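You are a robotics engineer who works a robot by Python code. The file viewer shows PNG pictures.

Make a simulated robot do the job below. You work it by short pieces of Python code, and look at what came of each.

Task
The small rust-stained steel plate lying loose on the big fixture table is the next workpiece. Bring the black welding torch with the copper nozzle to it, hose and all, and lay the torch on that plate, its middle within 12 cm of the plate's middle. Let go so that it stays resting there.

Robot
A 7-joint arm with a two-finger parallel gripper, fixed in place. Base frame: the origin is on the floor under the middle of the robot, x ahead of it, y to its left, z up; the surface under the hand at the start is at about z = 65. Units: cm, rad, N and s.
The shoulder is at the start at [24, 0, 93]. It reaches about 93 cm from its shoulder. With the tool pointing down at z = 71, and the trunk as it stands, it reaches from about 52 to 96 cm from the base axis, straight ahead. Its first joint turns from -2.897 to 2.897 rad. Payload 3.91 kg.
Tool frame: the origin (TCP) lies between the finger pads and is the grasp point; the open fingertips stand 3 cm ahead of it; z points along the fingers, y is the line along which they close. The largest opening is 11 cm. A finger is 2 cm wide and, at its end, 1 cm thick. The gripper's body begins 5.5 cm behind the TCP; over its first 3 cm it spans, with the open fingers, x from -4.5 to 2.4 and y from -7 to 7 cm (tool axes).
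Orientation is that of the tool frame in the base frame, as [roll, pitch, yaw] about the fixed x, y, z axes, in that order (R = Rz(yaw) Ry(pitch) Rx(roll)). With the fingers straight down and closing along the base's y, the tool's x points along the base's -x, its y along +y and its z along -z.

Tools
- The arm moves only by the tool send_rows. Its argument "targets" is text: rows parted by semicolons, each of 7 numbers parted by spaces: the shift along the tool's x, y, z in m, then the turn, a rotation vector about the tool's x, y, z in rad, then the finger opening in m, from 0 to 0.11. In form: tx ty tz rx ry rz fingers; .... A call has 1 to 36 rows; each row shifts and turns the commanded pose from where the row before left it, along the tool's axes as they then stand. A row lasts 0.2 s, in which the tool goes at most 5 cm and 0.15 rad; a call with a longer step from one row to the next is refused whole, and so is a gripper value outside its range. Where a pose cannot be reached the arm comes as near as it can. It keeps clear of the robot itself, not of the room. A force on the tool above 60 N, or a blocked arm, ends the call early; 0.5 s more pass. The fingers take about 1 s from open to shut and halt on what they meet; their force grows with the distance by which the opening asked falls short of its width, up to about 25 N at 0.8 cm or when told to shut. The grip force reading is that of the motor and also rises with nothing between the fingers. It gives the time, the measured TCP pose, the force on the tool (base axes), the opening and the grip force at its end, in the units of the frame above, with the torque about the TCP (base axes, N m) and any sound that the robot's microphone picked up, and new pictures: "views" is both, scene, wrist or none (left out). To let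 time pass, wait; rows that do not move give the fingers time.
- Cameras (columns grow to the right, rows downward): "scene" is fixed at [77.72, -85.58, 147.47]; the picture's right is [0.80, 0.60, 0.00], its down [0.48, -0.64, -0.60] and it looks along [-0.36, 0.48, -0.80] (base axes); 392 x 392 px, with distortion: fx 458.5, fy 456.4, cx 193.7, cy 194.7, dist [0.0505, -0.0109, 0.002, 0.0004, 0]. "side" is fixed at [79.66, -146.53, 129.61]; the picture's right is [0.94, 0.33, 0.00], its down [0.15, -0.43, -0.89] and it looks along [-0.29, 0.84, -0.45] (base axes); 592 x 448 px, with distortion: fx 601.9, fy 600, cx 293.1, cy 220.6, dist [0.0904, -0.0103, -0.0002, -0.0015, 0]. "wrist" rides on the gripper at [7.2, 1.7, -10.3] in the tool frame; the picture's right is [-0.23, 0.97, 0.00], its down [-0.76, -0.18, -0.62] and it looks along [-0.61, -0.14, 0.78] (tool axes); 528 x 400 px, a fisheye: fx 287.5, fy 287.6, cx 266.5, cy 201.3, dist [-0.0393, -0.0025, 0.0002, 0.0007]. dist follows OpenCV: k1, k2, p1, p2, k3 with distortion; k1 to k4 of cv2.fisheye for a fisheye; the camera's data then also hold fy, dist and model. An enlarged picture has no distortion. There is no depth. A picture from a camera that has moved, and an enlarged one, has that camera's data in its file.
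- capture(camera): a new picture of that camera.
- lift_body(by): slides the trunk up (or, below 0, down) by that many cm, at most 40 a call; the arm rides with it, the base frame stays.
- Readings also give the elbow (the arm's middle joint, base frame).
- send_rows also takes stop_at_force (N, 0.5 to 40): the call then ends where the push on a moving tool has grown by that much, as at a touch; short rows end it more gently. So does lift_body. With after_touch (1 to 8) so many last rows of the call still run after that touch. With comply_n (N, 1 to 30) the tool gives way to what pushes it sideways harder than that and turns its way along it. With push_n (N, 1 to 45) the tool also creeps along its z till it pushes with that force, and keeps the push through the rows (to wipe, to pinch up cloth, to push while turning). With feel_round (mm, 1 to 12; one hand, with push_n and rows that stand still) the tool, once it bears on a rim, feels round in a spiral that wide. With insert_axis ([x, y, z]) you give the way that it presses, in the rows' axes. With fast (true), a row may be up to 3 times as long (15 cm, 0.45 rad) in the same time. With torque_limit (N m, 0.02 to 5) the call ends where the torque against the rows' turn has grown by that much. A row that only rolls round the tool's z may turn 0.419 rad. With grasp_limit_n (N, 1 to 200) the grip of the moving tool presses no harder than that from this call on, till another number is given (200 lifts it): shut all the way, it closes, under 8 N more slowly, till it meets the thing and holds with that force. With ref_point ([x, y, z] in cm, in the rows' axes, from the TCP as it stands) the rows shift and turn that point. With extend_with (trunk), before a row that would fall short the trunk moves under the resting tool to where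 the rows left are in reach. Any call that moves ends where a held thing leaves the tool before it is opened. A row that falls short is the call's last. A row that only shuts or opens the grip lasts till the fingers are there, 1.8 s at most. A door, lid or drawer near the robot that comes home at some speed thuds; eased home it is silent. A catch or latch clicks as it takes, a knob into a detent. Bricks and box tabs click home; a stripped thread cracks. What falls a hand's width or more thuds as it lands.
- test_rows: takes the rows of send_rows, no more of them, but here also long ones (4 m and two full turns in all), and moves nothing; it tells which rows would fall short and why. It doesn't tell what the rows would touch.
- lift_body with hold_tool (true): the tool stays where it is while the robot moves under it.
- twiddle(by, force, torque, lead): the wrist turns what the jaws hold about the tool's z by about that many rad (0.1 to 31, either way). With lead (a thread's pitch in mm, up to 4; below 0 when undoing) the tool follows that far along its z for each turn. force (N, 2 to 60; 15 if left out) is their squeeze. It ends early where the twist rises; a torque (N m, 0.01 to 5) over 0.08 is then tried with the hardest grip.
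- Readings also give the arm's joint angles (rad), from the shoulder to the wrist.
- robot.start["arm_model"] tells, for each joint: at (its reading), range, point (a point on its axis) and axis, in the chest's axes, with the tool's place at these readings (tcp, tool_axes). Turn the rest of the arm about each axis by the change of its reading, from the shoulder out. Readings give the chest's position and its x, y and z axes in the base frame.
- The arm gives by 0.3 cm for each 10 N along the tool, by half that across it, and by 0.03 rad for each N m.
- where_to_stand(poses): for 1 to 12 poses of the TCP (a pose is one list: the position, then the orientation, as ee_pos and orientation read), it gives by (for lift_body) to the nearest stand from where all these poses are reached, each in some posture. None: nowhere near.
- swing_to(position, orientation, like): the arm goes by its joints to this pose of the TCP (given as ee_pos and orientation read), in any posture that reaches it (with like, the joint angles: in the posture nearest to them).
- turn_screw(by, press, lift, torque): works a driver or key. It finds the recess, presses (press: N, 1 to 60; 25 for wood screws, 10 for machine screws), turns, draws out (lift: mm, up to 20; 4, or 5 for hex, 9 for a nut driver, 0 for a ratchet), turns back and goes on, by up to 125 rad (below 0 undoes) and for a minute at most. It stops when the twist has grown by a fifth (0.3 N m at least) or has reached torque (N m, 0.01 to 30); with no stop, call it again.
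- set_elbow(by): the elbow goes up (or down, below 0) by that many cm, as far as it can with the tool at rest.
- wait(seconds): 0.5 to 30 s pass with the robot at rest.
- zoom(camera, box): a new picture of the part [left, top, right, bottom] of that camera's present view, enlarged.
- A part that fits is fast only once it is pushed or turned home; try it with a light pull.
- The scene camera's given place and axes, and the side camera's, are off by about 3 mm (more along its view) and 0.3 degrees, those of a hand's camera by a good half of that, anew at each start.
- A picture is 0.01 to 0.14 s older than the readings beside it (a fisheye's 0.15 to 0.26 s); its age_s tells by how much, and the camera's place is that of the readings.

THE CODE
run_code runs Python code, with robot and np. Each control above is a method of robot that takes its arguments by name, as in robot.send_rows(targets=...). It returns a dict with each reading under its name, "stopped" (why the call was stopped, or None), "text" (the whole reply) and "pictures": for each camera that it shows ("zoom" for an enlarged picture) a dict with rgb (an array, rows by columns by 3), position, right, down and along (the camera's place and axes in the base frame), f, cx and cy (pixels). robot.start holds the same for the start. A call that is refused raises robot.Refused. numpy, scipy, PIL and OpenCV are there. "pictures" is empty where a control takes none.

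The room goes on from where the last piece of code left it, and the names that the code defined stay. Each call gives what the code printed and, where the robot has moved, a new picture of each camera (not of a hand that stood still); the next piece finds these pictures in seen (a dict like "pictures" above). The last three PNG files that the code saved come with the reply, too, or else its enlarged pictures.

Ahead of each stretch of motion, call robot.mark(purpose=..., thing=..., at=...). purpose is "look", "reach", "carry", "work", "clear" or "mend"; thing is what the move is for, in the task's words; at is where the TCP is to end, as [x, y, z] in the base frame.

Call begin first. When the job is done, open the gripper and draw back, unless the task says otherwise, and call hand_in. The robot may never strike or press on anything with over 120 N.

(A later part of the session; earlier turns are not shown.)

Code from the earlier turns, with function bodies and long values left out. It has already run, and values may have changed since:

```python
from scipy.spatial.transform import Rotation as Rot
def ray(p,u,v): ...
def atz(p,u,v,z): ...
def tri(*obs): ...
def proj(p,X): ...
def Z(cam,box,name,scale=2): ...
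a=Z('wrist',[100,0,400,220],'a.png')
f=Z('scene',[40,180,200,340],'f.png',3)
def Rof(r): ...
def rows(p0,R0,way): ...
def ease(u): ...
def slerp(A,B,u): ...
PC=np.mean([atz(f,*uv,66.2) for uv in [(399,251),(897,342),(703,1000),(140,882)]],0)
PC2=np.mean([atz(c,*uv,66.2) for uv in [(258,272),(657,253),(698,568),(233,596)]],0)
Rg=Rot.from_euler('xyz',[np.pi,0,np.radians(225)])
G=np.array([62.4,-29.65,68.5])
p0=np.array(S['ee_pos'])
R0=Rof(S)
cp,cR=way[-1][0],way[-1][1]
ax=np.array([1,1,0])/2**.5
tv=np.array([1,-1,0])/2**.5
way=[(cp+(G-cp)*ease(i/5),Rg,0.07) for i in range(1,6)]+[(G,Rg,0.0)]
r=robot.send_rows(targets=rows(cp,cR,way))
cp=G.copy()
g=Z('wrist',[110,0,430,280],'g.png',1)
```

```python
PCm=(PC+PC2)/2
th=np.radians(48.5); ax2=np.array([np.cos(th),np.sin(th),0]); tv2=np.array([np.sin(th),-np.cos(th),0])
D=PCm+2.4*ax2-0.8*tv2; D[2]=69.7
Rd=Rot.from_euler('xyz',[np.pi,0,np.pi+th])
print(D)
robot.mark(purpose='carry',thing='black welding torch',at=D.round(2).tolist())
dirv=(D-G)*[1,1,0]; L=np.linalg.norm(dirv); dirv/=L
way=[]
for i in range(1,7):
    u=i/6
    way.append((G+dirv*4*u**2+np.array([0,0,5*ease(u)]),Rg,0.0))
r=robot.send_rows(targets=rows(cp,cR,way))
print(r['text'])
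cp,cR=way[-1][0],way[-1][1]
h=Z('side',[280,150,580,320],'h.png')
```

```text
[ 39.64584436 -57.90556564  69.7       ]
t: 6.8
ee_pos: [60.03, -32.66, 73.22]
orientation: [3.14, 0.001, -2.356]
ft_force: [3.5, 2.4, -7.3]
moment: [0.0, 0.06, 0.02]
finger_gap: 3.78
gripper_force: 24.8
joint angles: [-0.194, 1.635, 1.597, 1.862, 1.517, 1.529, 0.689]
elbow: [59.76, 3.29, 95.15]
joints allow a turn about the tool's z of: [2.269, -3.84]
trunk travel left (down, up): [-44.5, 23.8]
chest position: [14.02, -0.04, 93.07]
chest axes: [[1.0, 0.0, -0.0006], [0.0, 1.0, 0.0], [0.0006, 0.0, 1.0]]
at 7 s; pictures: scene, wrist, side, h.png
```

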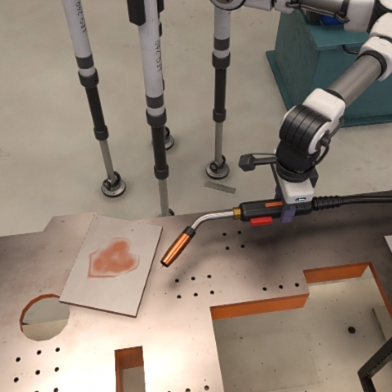

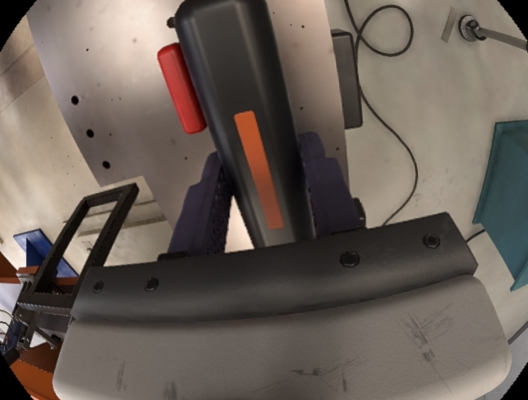

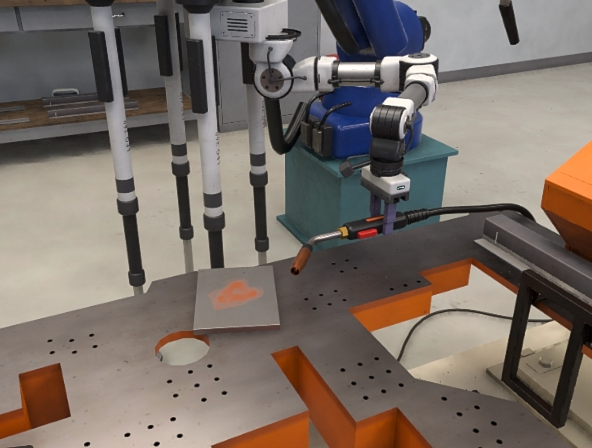

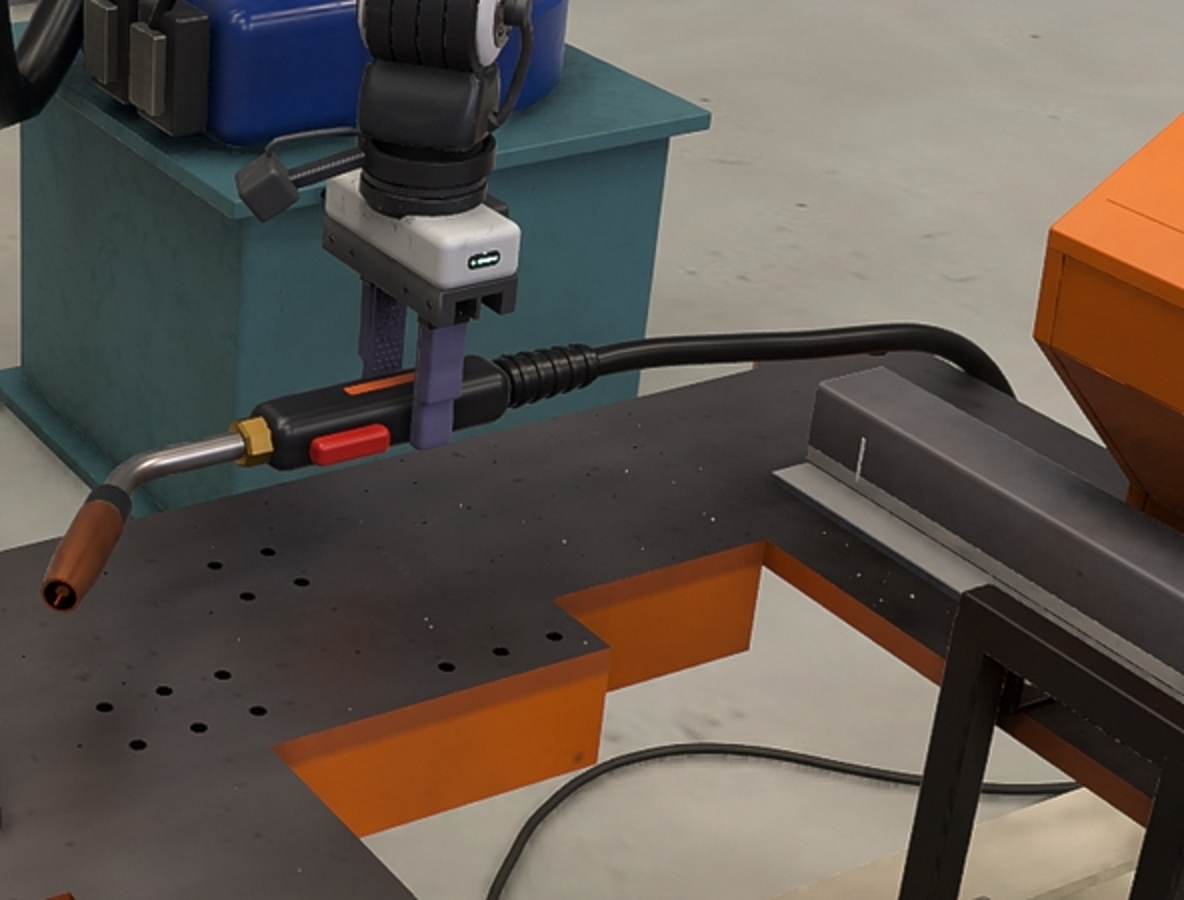

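```python
M=G+dirv*(L-11)+[0,0,5]
N=15
way=[(cp+(M-cp)*ease(i/N),slerp(cR,Rd,ease(i/N)*0.75),0.0) for i in range(1,N+1)]
r=robot.send_rows(targets=rows(cp,cR,way))
print(r['text'])
cp,cR=way[-1][0],way[-1][1]
h=Z('side',[170,150,580,370],'h.png')
```

```text
t: 10.3
ee_pos: [46.73, -49.05, 73.46]
orientation: [3.138, 0.006, -2.308]
ft_force: [4.8, 4.4, -6.4]
moment: [0.12, -0.02, -0.06]
finger_gap: 3.78
gripper_force: 24.9
joint angles: [0.319, 1.641, 1.614, 1.644, 1.503, 1.529, 0.347]
elbow: [57.27, -14.64, 95.31]
joints allow a turn about the tool's z of: [2.618, -3.316]
trunk travel left (down, up): [-44.5, 23.8]
chest position: [14.02, -0.05, 93.07]
chest axes: [[1.0, 0.0, -0.0006], [0.0, 1.0, 0.0001], [0.0006, -0.0001, 1.0]]
at 10 s; pictures: scene, wrist, side, h.png
```

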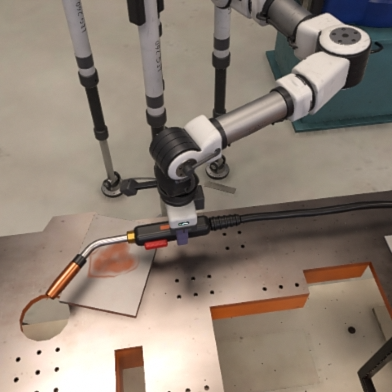

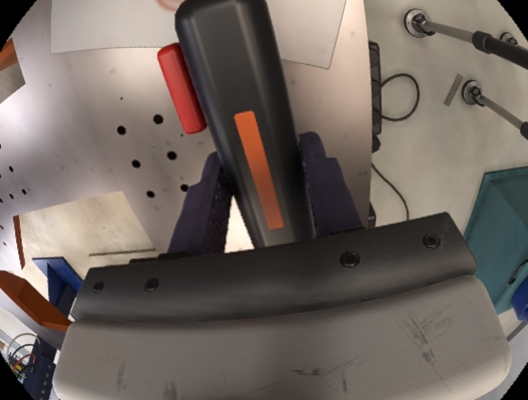

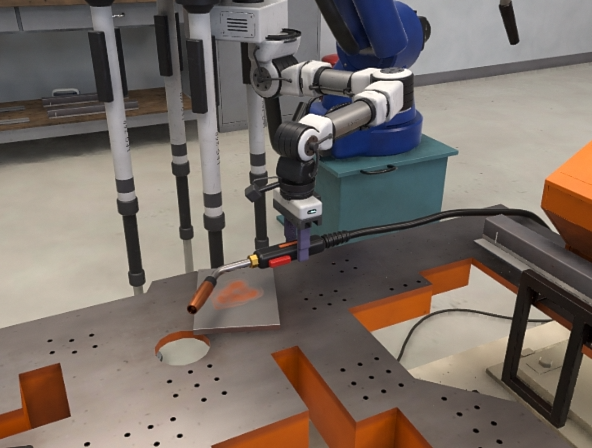

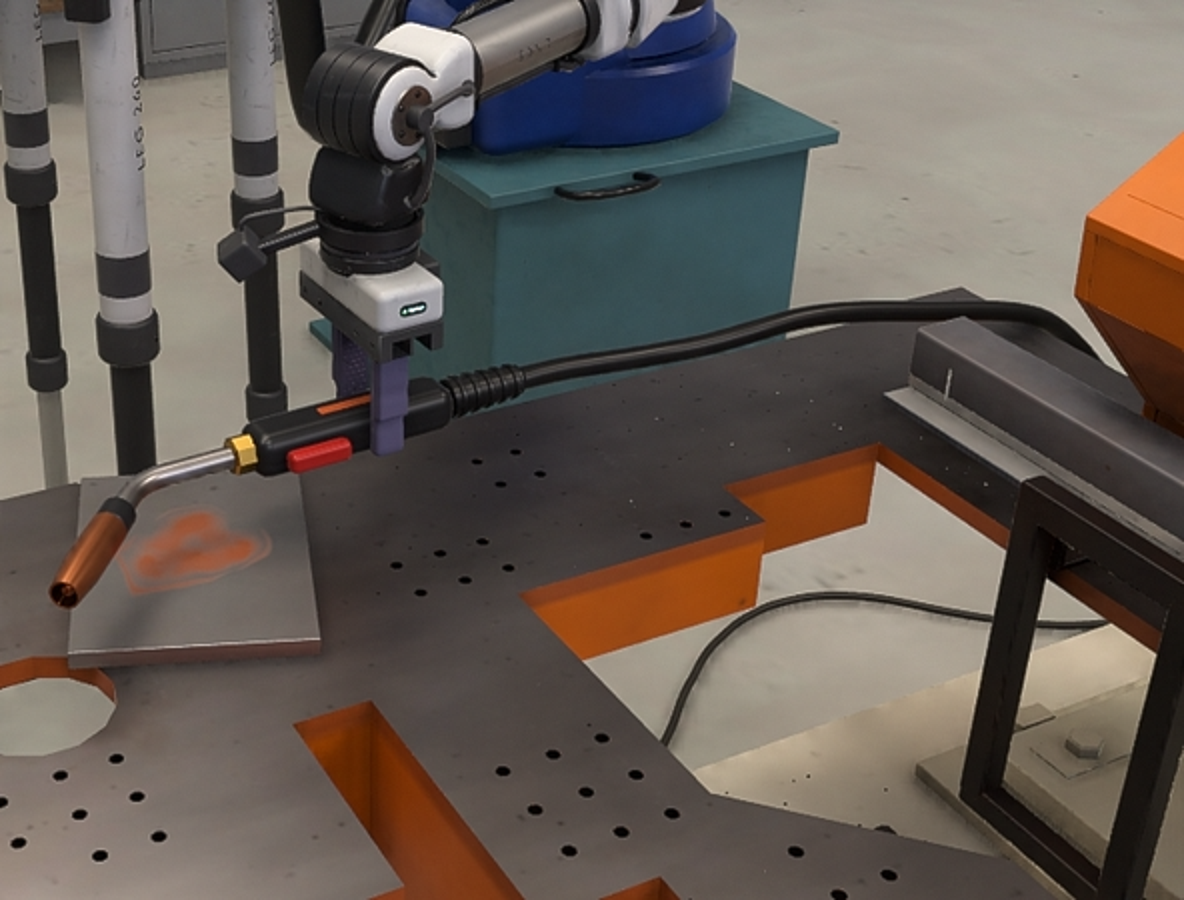

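```python
w=seen['wrist']
print(atz(w,329,68,66.2),atz(w,51,53,66.2),atz(f,897,342,66.2),atz(f,703,1000,66.2))
O=D-1.8*ax2; O[2]=72.0
N=11
way=[]
for i in range(1,N+1):
    u=i/N
    q=cp+(O-cp)*np.array([ease(u),ease(u),u**2])
    way.append((q,slerp(cR,Rd,ease(u)),0.0))
r=robot.send_rows(targets=rows(cp,cR,way))
print(r['text'])
cp,cR=way[-1][0],way[-1][1]
h=Z('side',[120,150,580,390],'h.png')
```

```text
[ 41.21970914 -48.17110652  66.2       ] [ 49.50521881 -66.04990021  66.2       ] [ 41.32118535 -47.74230143  66.2       ] [ 49.73481737 -65.8531786   66.2       ]
t: 13.3
ee_pos: [38.59, -59.01, 71.76]
orientation: [3.137, 0.008, -2.299]
ft_force: [4.8, 4.7, -7.2]
moment: [0.13, -0.13, -0.08]
finger_gap: 3.78
gripper_force: 25.3
joint angles: [0.665, 1.611, 1.642, 1.333, 1.513, 1.52, 0.302]
elbow: [50.15, -24.87, 93.96]
joints allow a turn about the tool's z of: [2.618, -3.316]
trunk travel left (down, up): [-44.5, 23.8]
chest position: [14.01, -0.06, 93.07]
chest axes: [[1.0, 0.0, -0.0004], [0.0, 1.0, 0.0003], [0.0004, -0.0003, 1.0]]
at 13 s; pictures: scene, wrist, side, h.png
```

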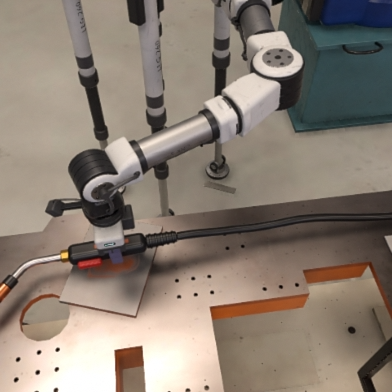

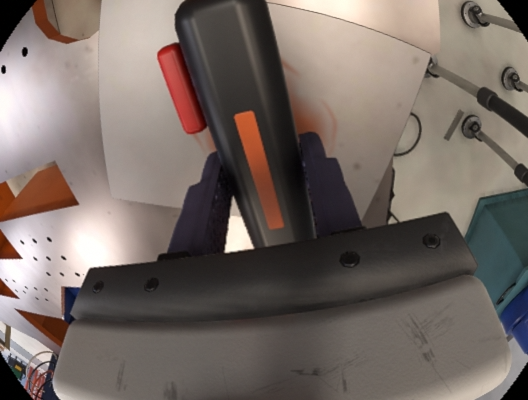

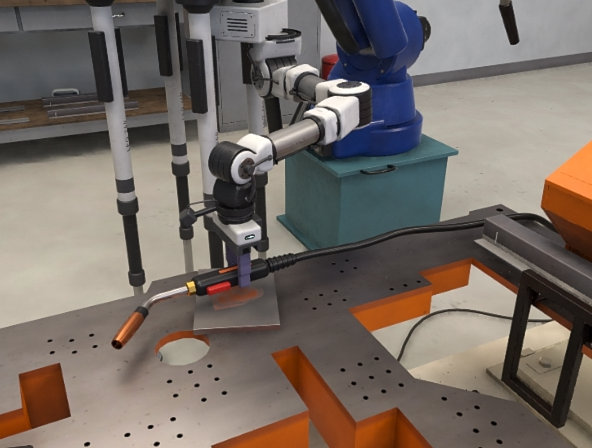

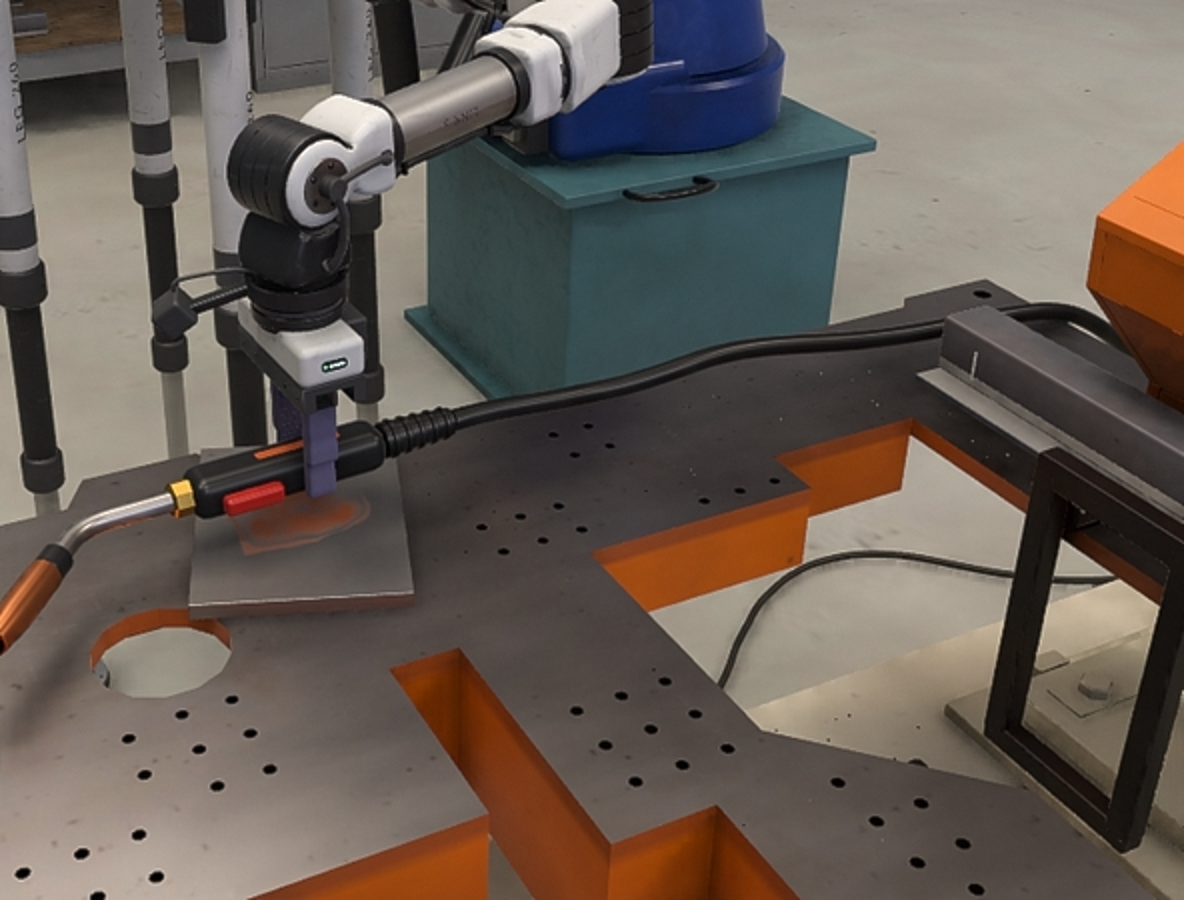

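```python
way=[]
for s,z in [(1.55,71.75),(1.2,71.45),(0.85,71.15),(0.5,70.85),(0.2,70.55),(0.0,70.25),(0,70.0),(0,69.8),(0,69.65)]:
    q=D-s*ax2; q[2]=z; way.append((q,Rd,0.0))
r=robot.send_rows(targets=rows(cp,cR,way),stop_at_force=11)
print(r['text'])
cp,cR=way[-1][0],way[-1][1]
h=Z('side',[100,220,320,385],'h.png')
g=Z('scene',[0,170,200,370],'g.png')
```

```text
t: 17.2
ee_pos: [39.72, -57.74, 69.59]
orientation: [3.139, 0.001, -2.293]
ft_force: [2.3, 2.3, -1.5]
moment: [0.11, -0.26, 0.0]
finger_gap: 3.78
gripper_force: 24.8
joint angles: [0.614, 1.587, 1.663, 1.386, 1.538, 1.484, 0.297]
elbow: [51.48, -23.24, 92.93]
joints allow a turn about the tool's z of: [2.618, -3.316]
trunk travel left (down, up): [-44.5, 23.8]
chest position: [13.99, -0.04, 93.08]
chest axes: [[1.0, 0.0, -0.0002], [0.0, 1.0, 0.0], [0.0002, 0.0, 1.0]]
at 17 s; pictures: scene, wrist, side, h.png, g.png
```

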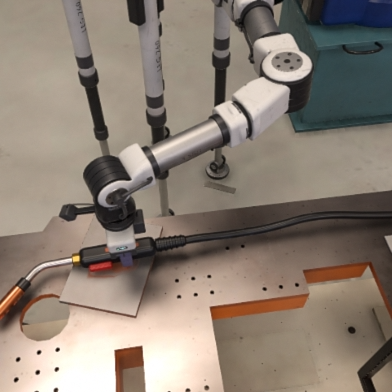

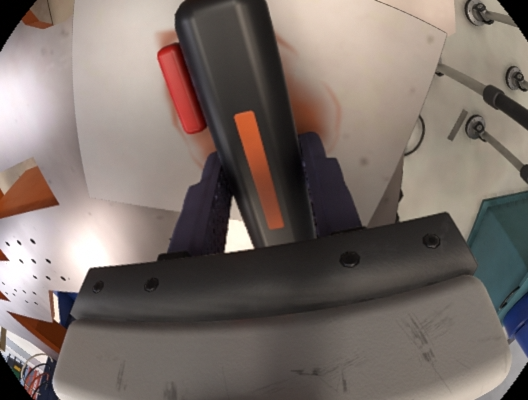

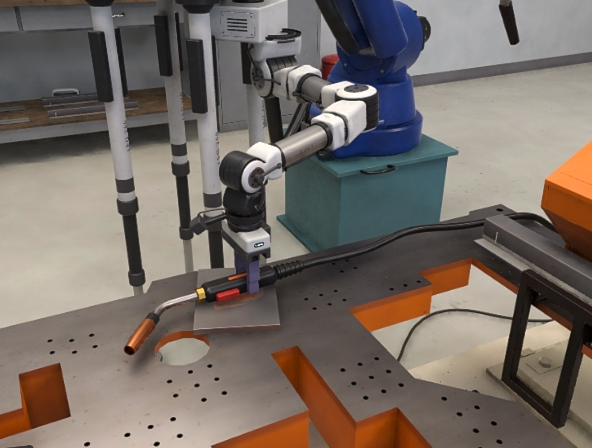

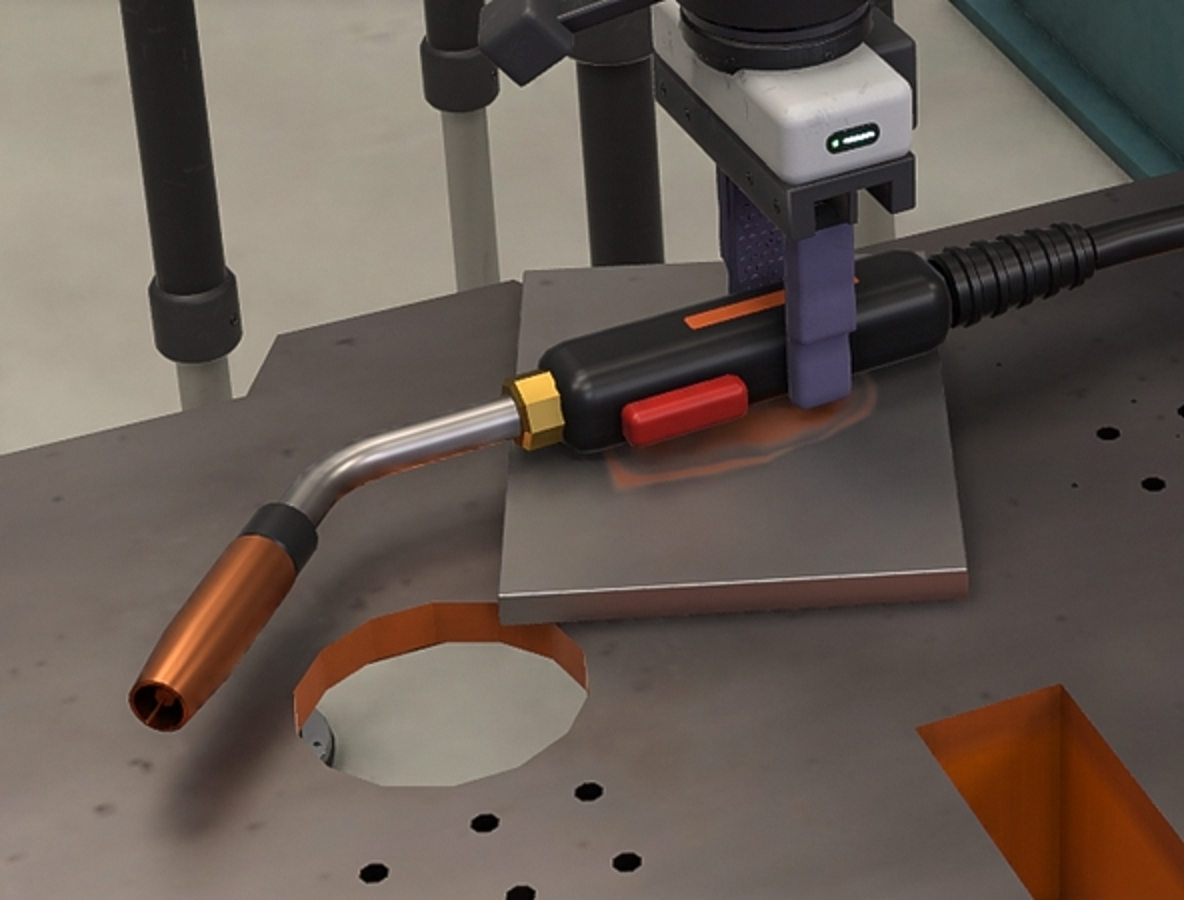

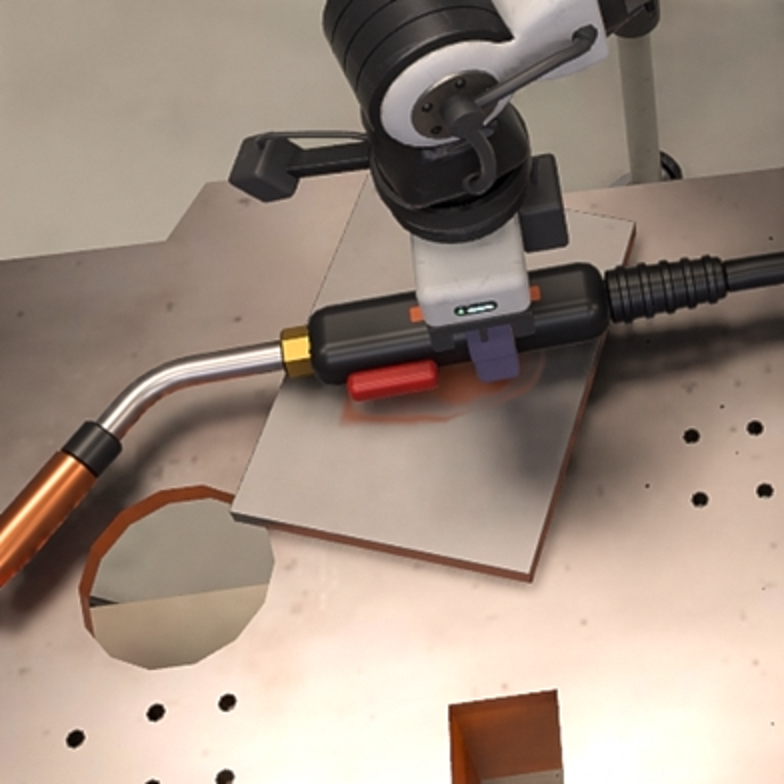

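```python
U=cp+np.array([0,0,16.])
robot.mark(purpose='clear',thing='black welding torch',at=U.round(2).tolist())
way=[(cp,Rd,gq) for gq in (0.036,0.042,0.052,0.064,0.075)]
r=robot.send_rows(targets=rows(cp,cR,way))
print(r['text'])
h=Z('side',[100,220,320,385],'h.png')
```

```text
t: 19.1
ee_pos: [39.54, -57.81, 69.66]
orientation: [3.141, 0.005, -2.294]
ft_force: [-0.4, 0.5, -0.7]
mean force: [1.02, 1.66, -0.52]
moment: [0.02, 0.04, 0.01]
finger_gap: 7.52
gripper_force: 0.1
joint angles: [0.62, 1.587, 1.665, 1.382, 1.538, 1.485, 0.293]
elbow: [51.29, -23.84, 93.39]
joints allow a turn about the tool's z of: [2.618, -3.316]
trunk travel left (down, up): [-44.5, 23.8]
chest position: [13.98, -0.04, 93.08]
chest axes: [[1.0, 0.0, 0.0], [0.0, 1.0, 0.0], [0.0, 0.0, 1.0]]
at 19 s; pictures: scene, wrist, side, h.png
```

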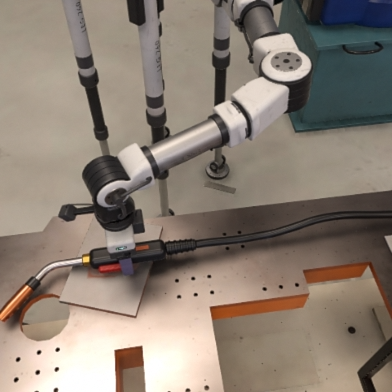

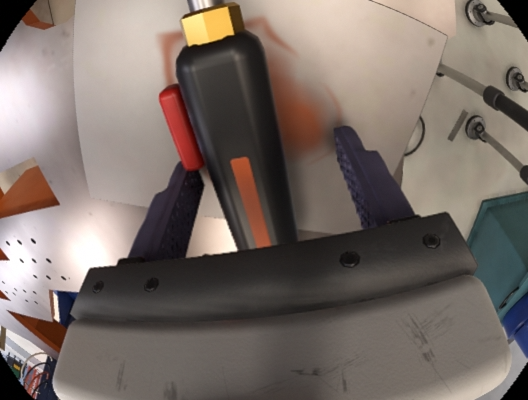

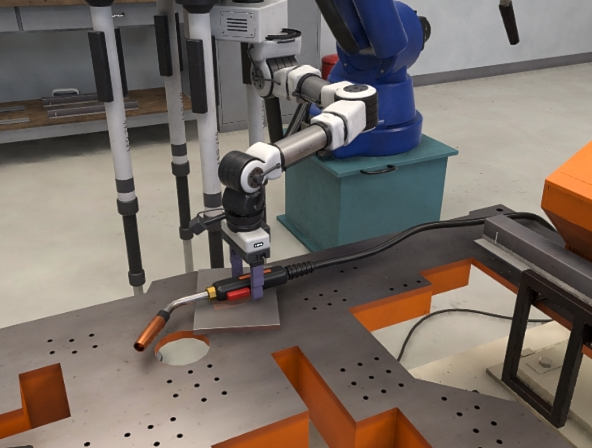

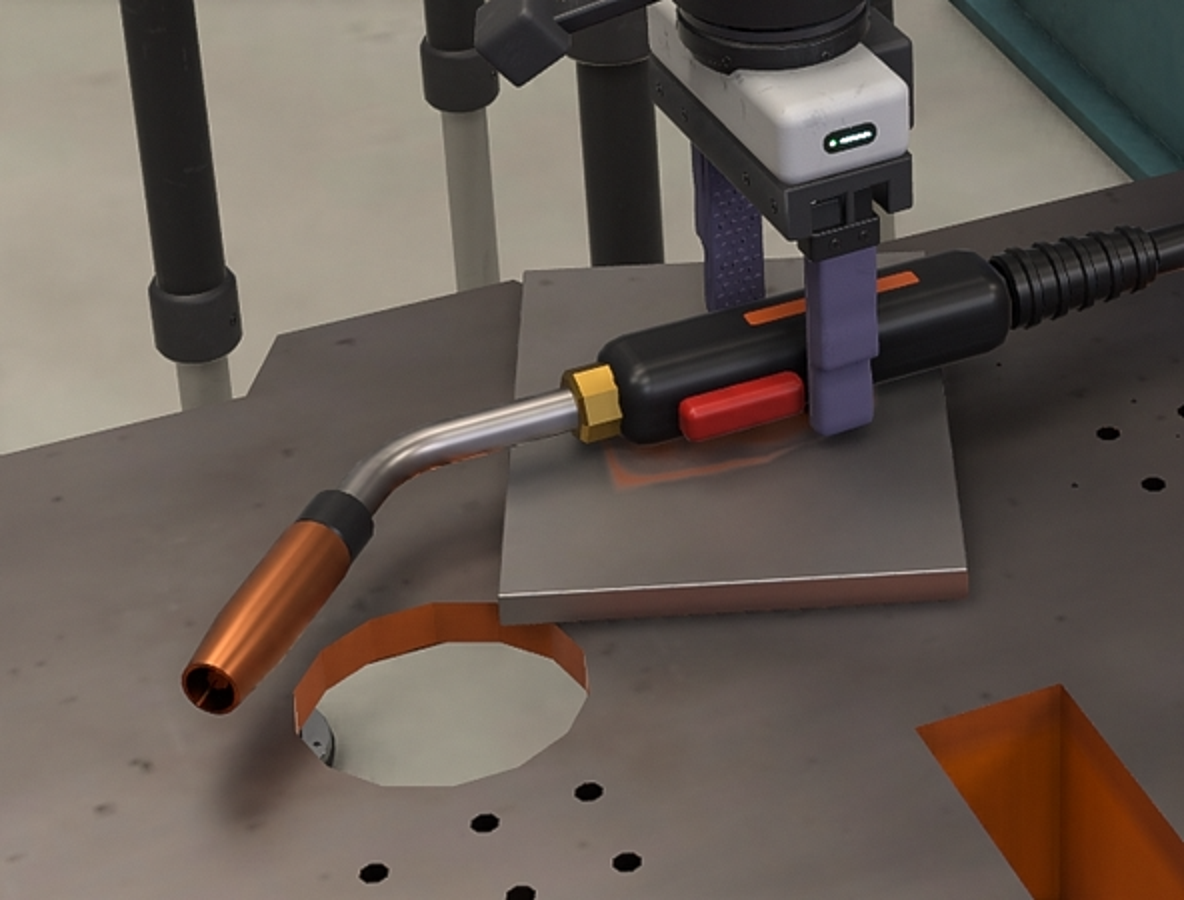

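```python
g0=Z('wrist',[130,0,380,250],'g0.png')
r=robot.wait(seconds=2)
print(r['text'])
g1=Z('wrist',[130,0,380,250],'g1.png')
g2=Z('scene',[70,215,170,315],'g2.png')
def redc(p):
    im=p['rgb'].astype(int); m=(im[...,0]>130)&(im[...,1]<70)&(im[...,2]<70)&(im[...,0]>2.6*im[...,1])
    v,u=np.nonzero(m); return u.mean(),v.mean(),m.sum()
print(redc(g0),redc(g1))
```

```text
t: 21.1
ee_pos: [39.54, -57.82, 69.67]
orientation: [-3.141, 0.004, -2.293]
ft_force: [0.0, 0.0, 0.3]
mean force: [-0.08, 0.14, 0.02]
moment: [0.04, -0.01, 0.02]
finger_gap: 7.52
gripper_force: 0.0
joint angles: [0.62, 1.588, 1.665, 1.382, 1.538, 1.485, 0.293]
elbow: [51.29, -23.84, 93.39]
trunk travel left (down, up): [-44.5, 23.8]
chest position: [13.98, -0.04, 93.08]
chest axes: [[1.0, 0.0, 0.0], [0.0, 1.0, 0.0], [0.0, 0.0, 1.0]]
(np.float64(289.84537199033576), np.float64(627.0333250020828), np.int64(12003)) (np.float64(296.9780871766474), np.float64(634.0931888299976), np.int64(12641))
at 21 s; pictures: scene, wrist, side, g0.png, g1.png, g2.png
```

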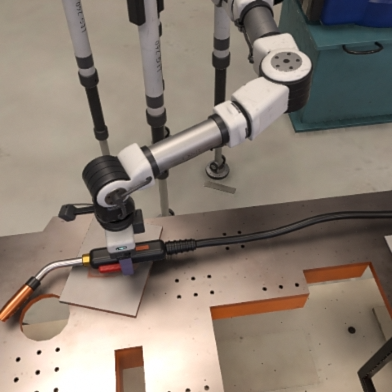

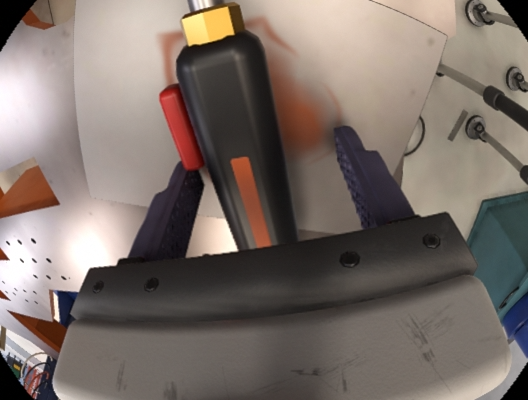

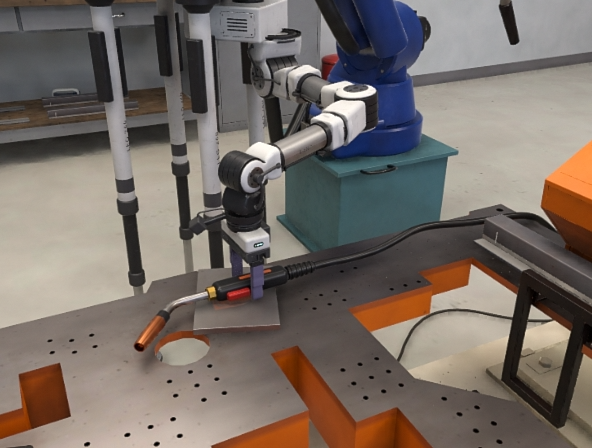

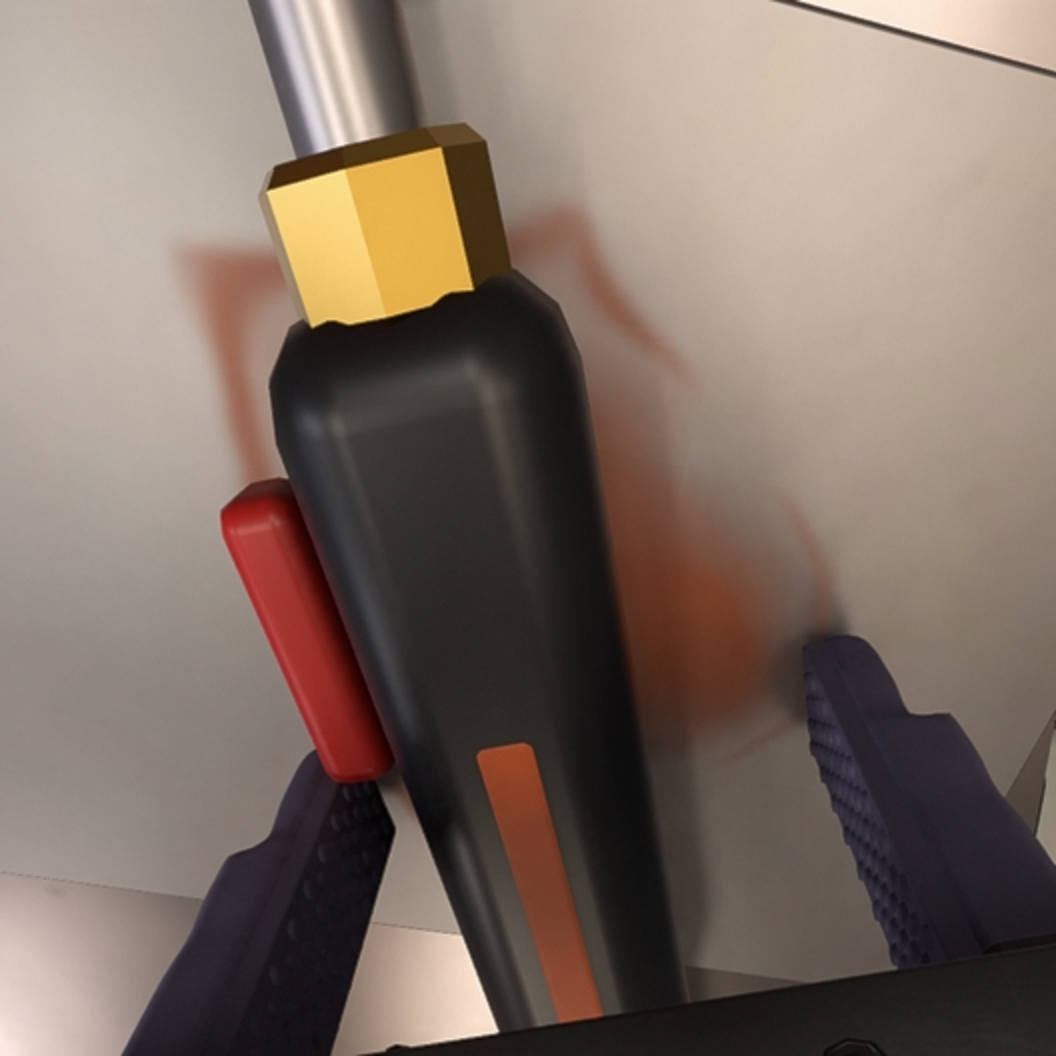

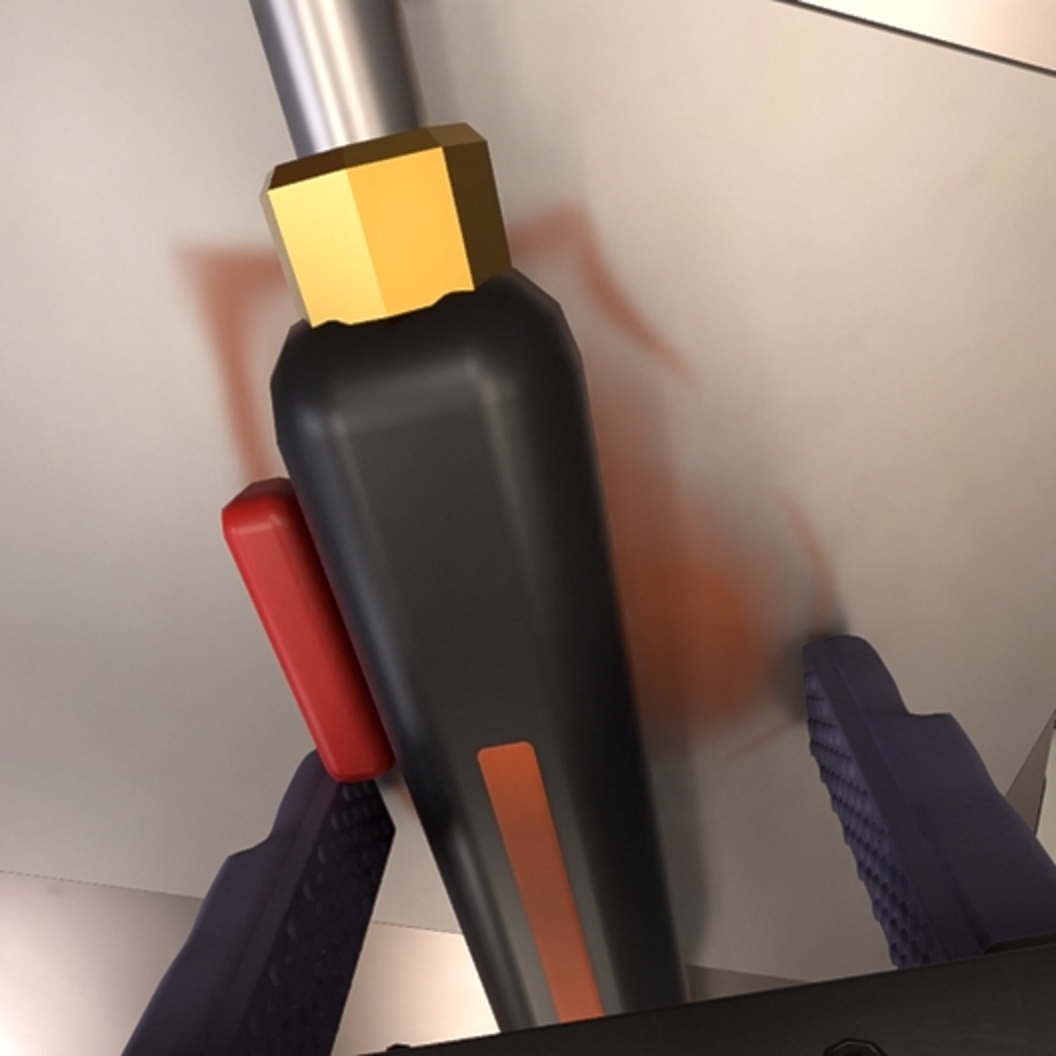

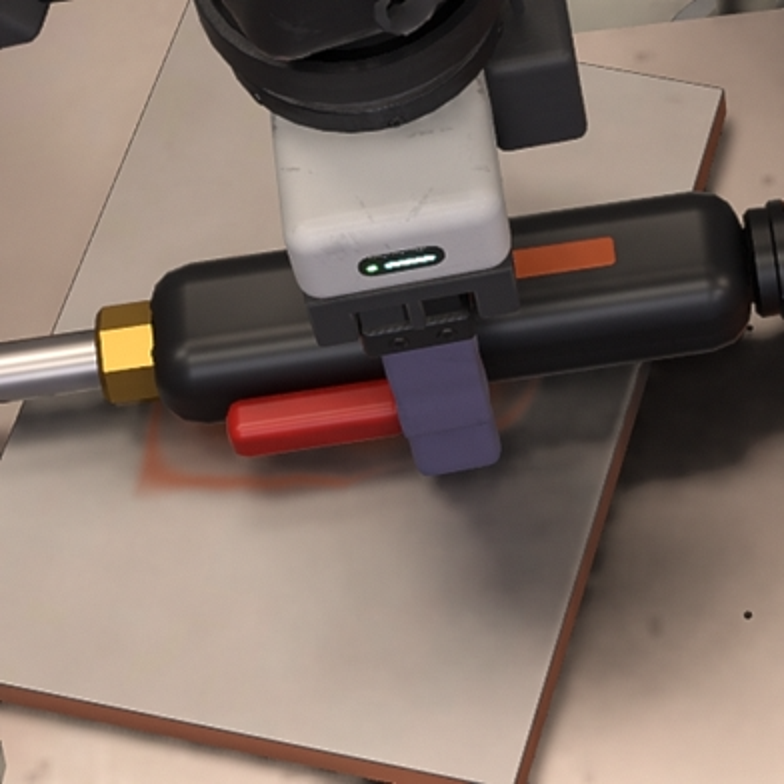

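```python
way=[(cp,Rd,0.09)]+[(cp+(U-cp)*ease(i/10)**1.3,Rd,0.11) for i in range(1,11)]
r=robot.send_rows(targets=rows(cp,cR,way))
print(r['text'])
cp=U
k0=Z('scene',[0,170,200,370],'k0.png',3)
r=robot.wait(seconds=3)
k1=Z('scene',[0,170,200,370],'k1.png',3)
h=Z('side',[110,150,580,400],'h.png')
```

```text
t: 24.1
ee_pos: [39.62, -57.92, 85.66]
orientation: [-3.141, 0.004, -2.293]
ft_force: [0.2, -0.3, -0.1]
moment: [0.03, 0.02, -0.03]
finger_gap: 10.99
gripper_force: 0.0
joint angles: [0.635, 1.796, 1.506, 1.309, 1.37, 1.691, 0.328]
elbow: [50.08, -23.78, 101.62]
joints allow a turn about the tool's z of: [2.618, -3.491]
trunk travel left (down, up): [-44.5, 23.8]
chest position: [13.98, -0.04, 93.08]
chest axes: [[1.0, 0.0, 0.0], [0.0, 1.0, 0.0], [0.0, 0.0, 1.0]]
at 27 s; pictures: scene, wrist, side, k0.png, k1.png, h.png
```

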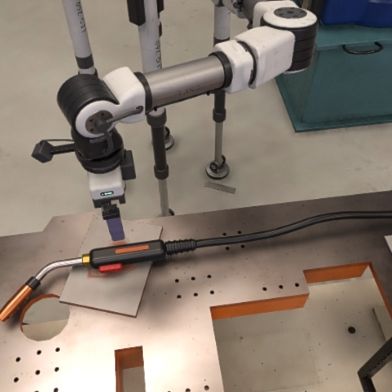

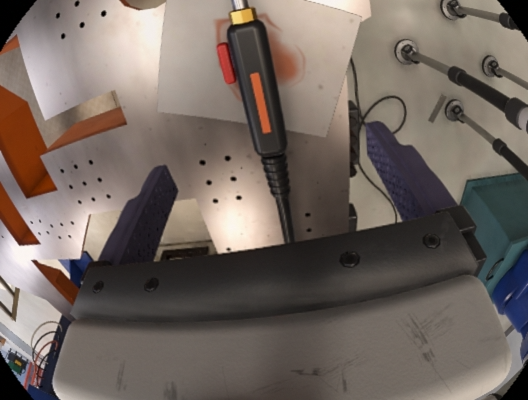

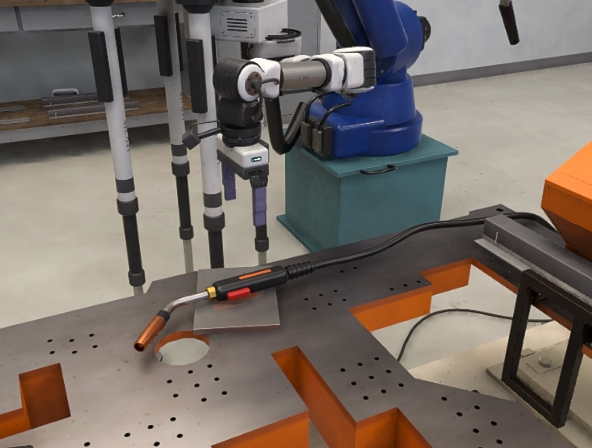

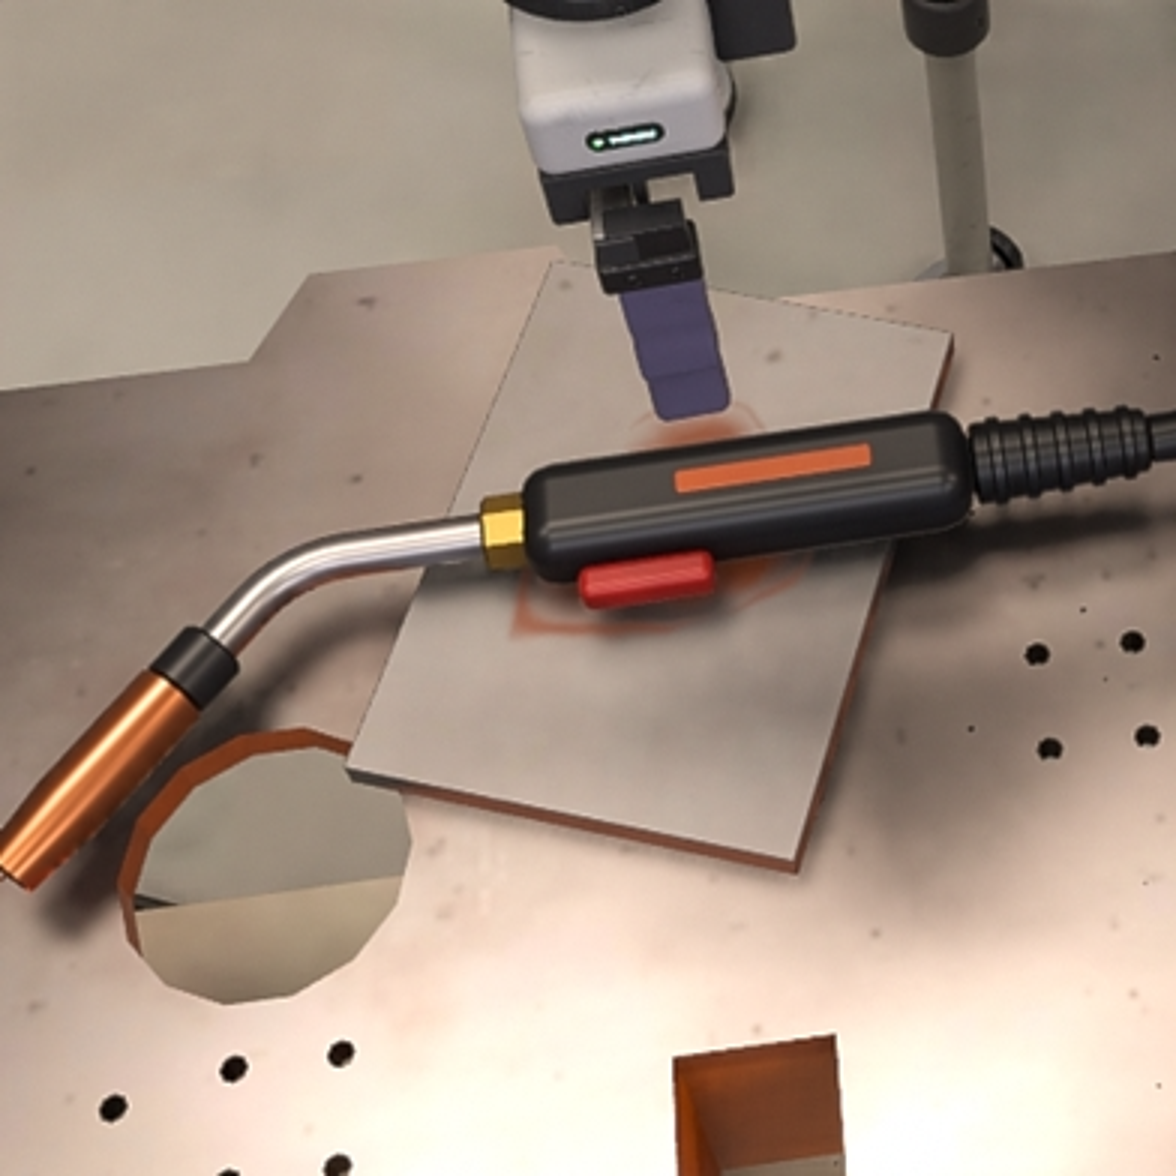

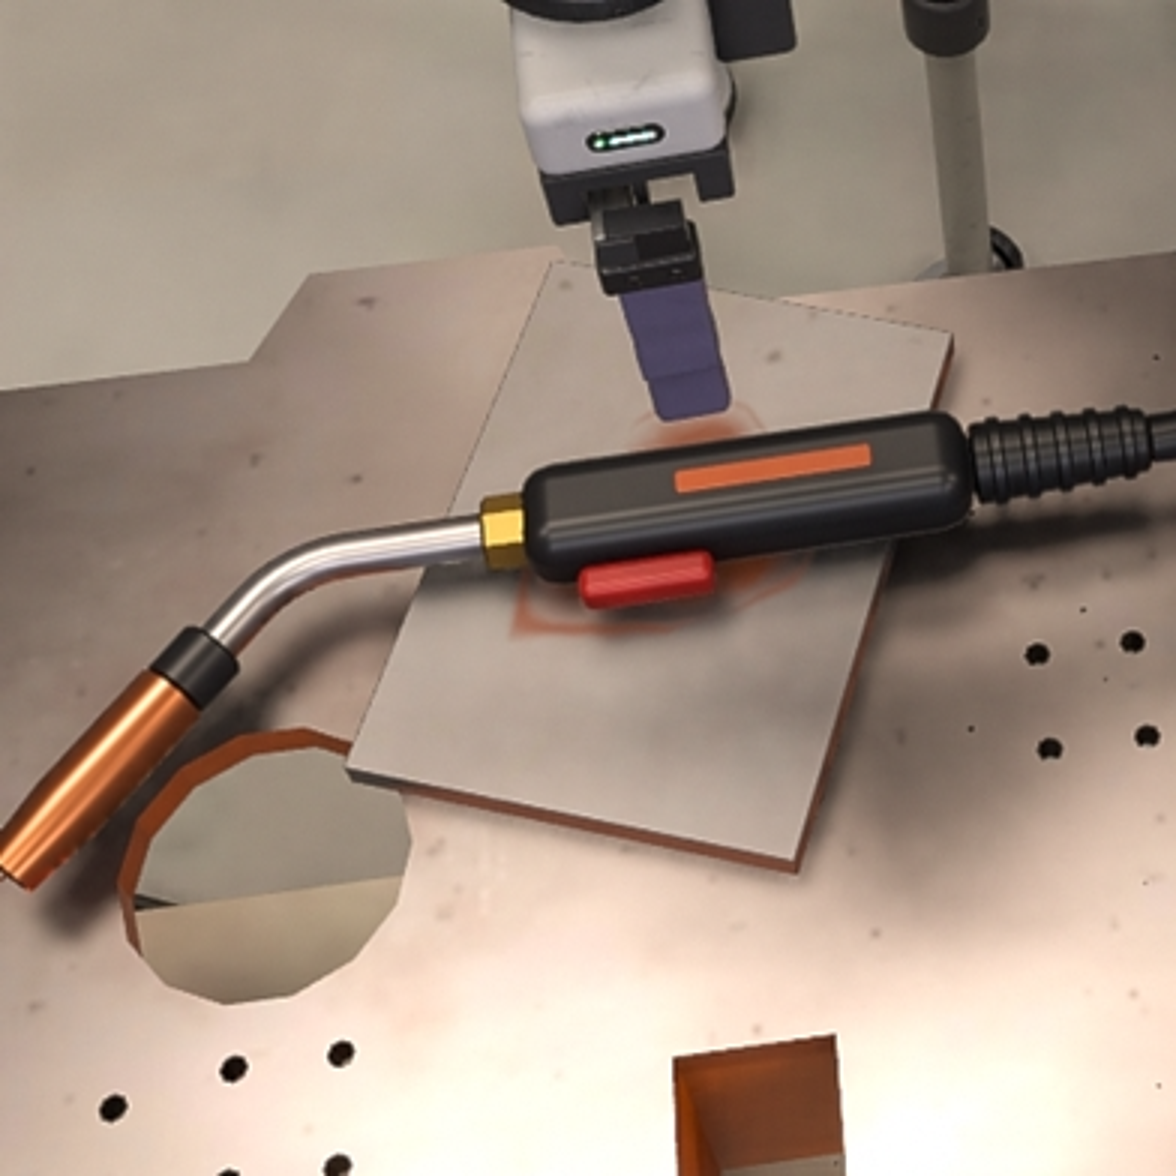

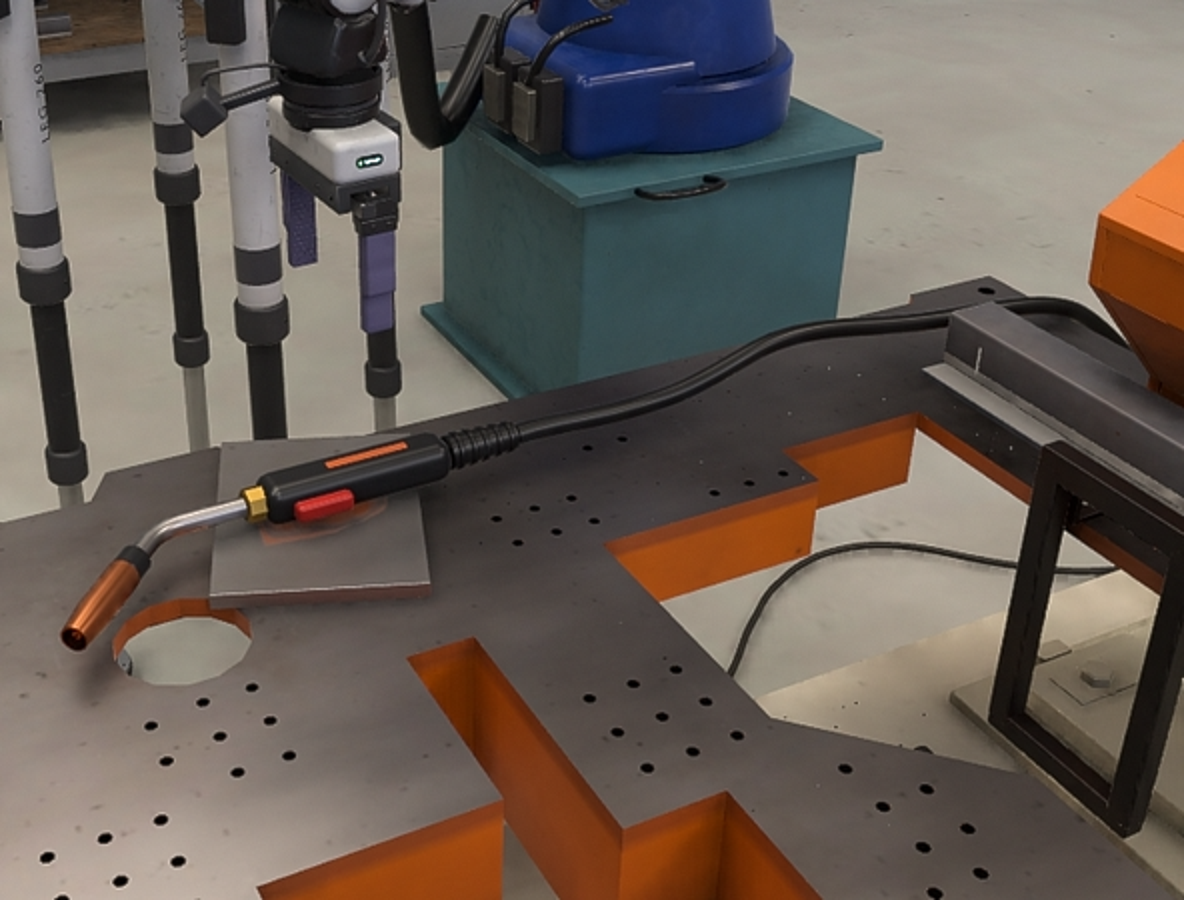

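```python
pc=np.mean([atz(k1,*uv,66.2) for uv in [(551,261),(950,333),(795,860),(345,767)]],0)
tip=atz(k1,10,872,67.9); end=atz(k1,1150,437,67.8); hm=(atz(k1,525,528,67.8)+atz(k1,970,465,67.8))/2
print('plate',pc,'shift',np.linalg.norm(pc-PC))
print('torch middle',np.linalg.norm(((tip+end)/2-pc)[:2]),'handle middle',np.linalg.norm((hm-pc)[:2]))
```

```text
plate [ 38.69327647 -59.92384762  66.2       ] shift 0.02949480471409215
torch middle 4.792860252551558 handle middle 3.0921133421536293
at 27 s; pictures: none, as the robot has not moved
```

Request:
hand_in()

```text
Handed in.
```

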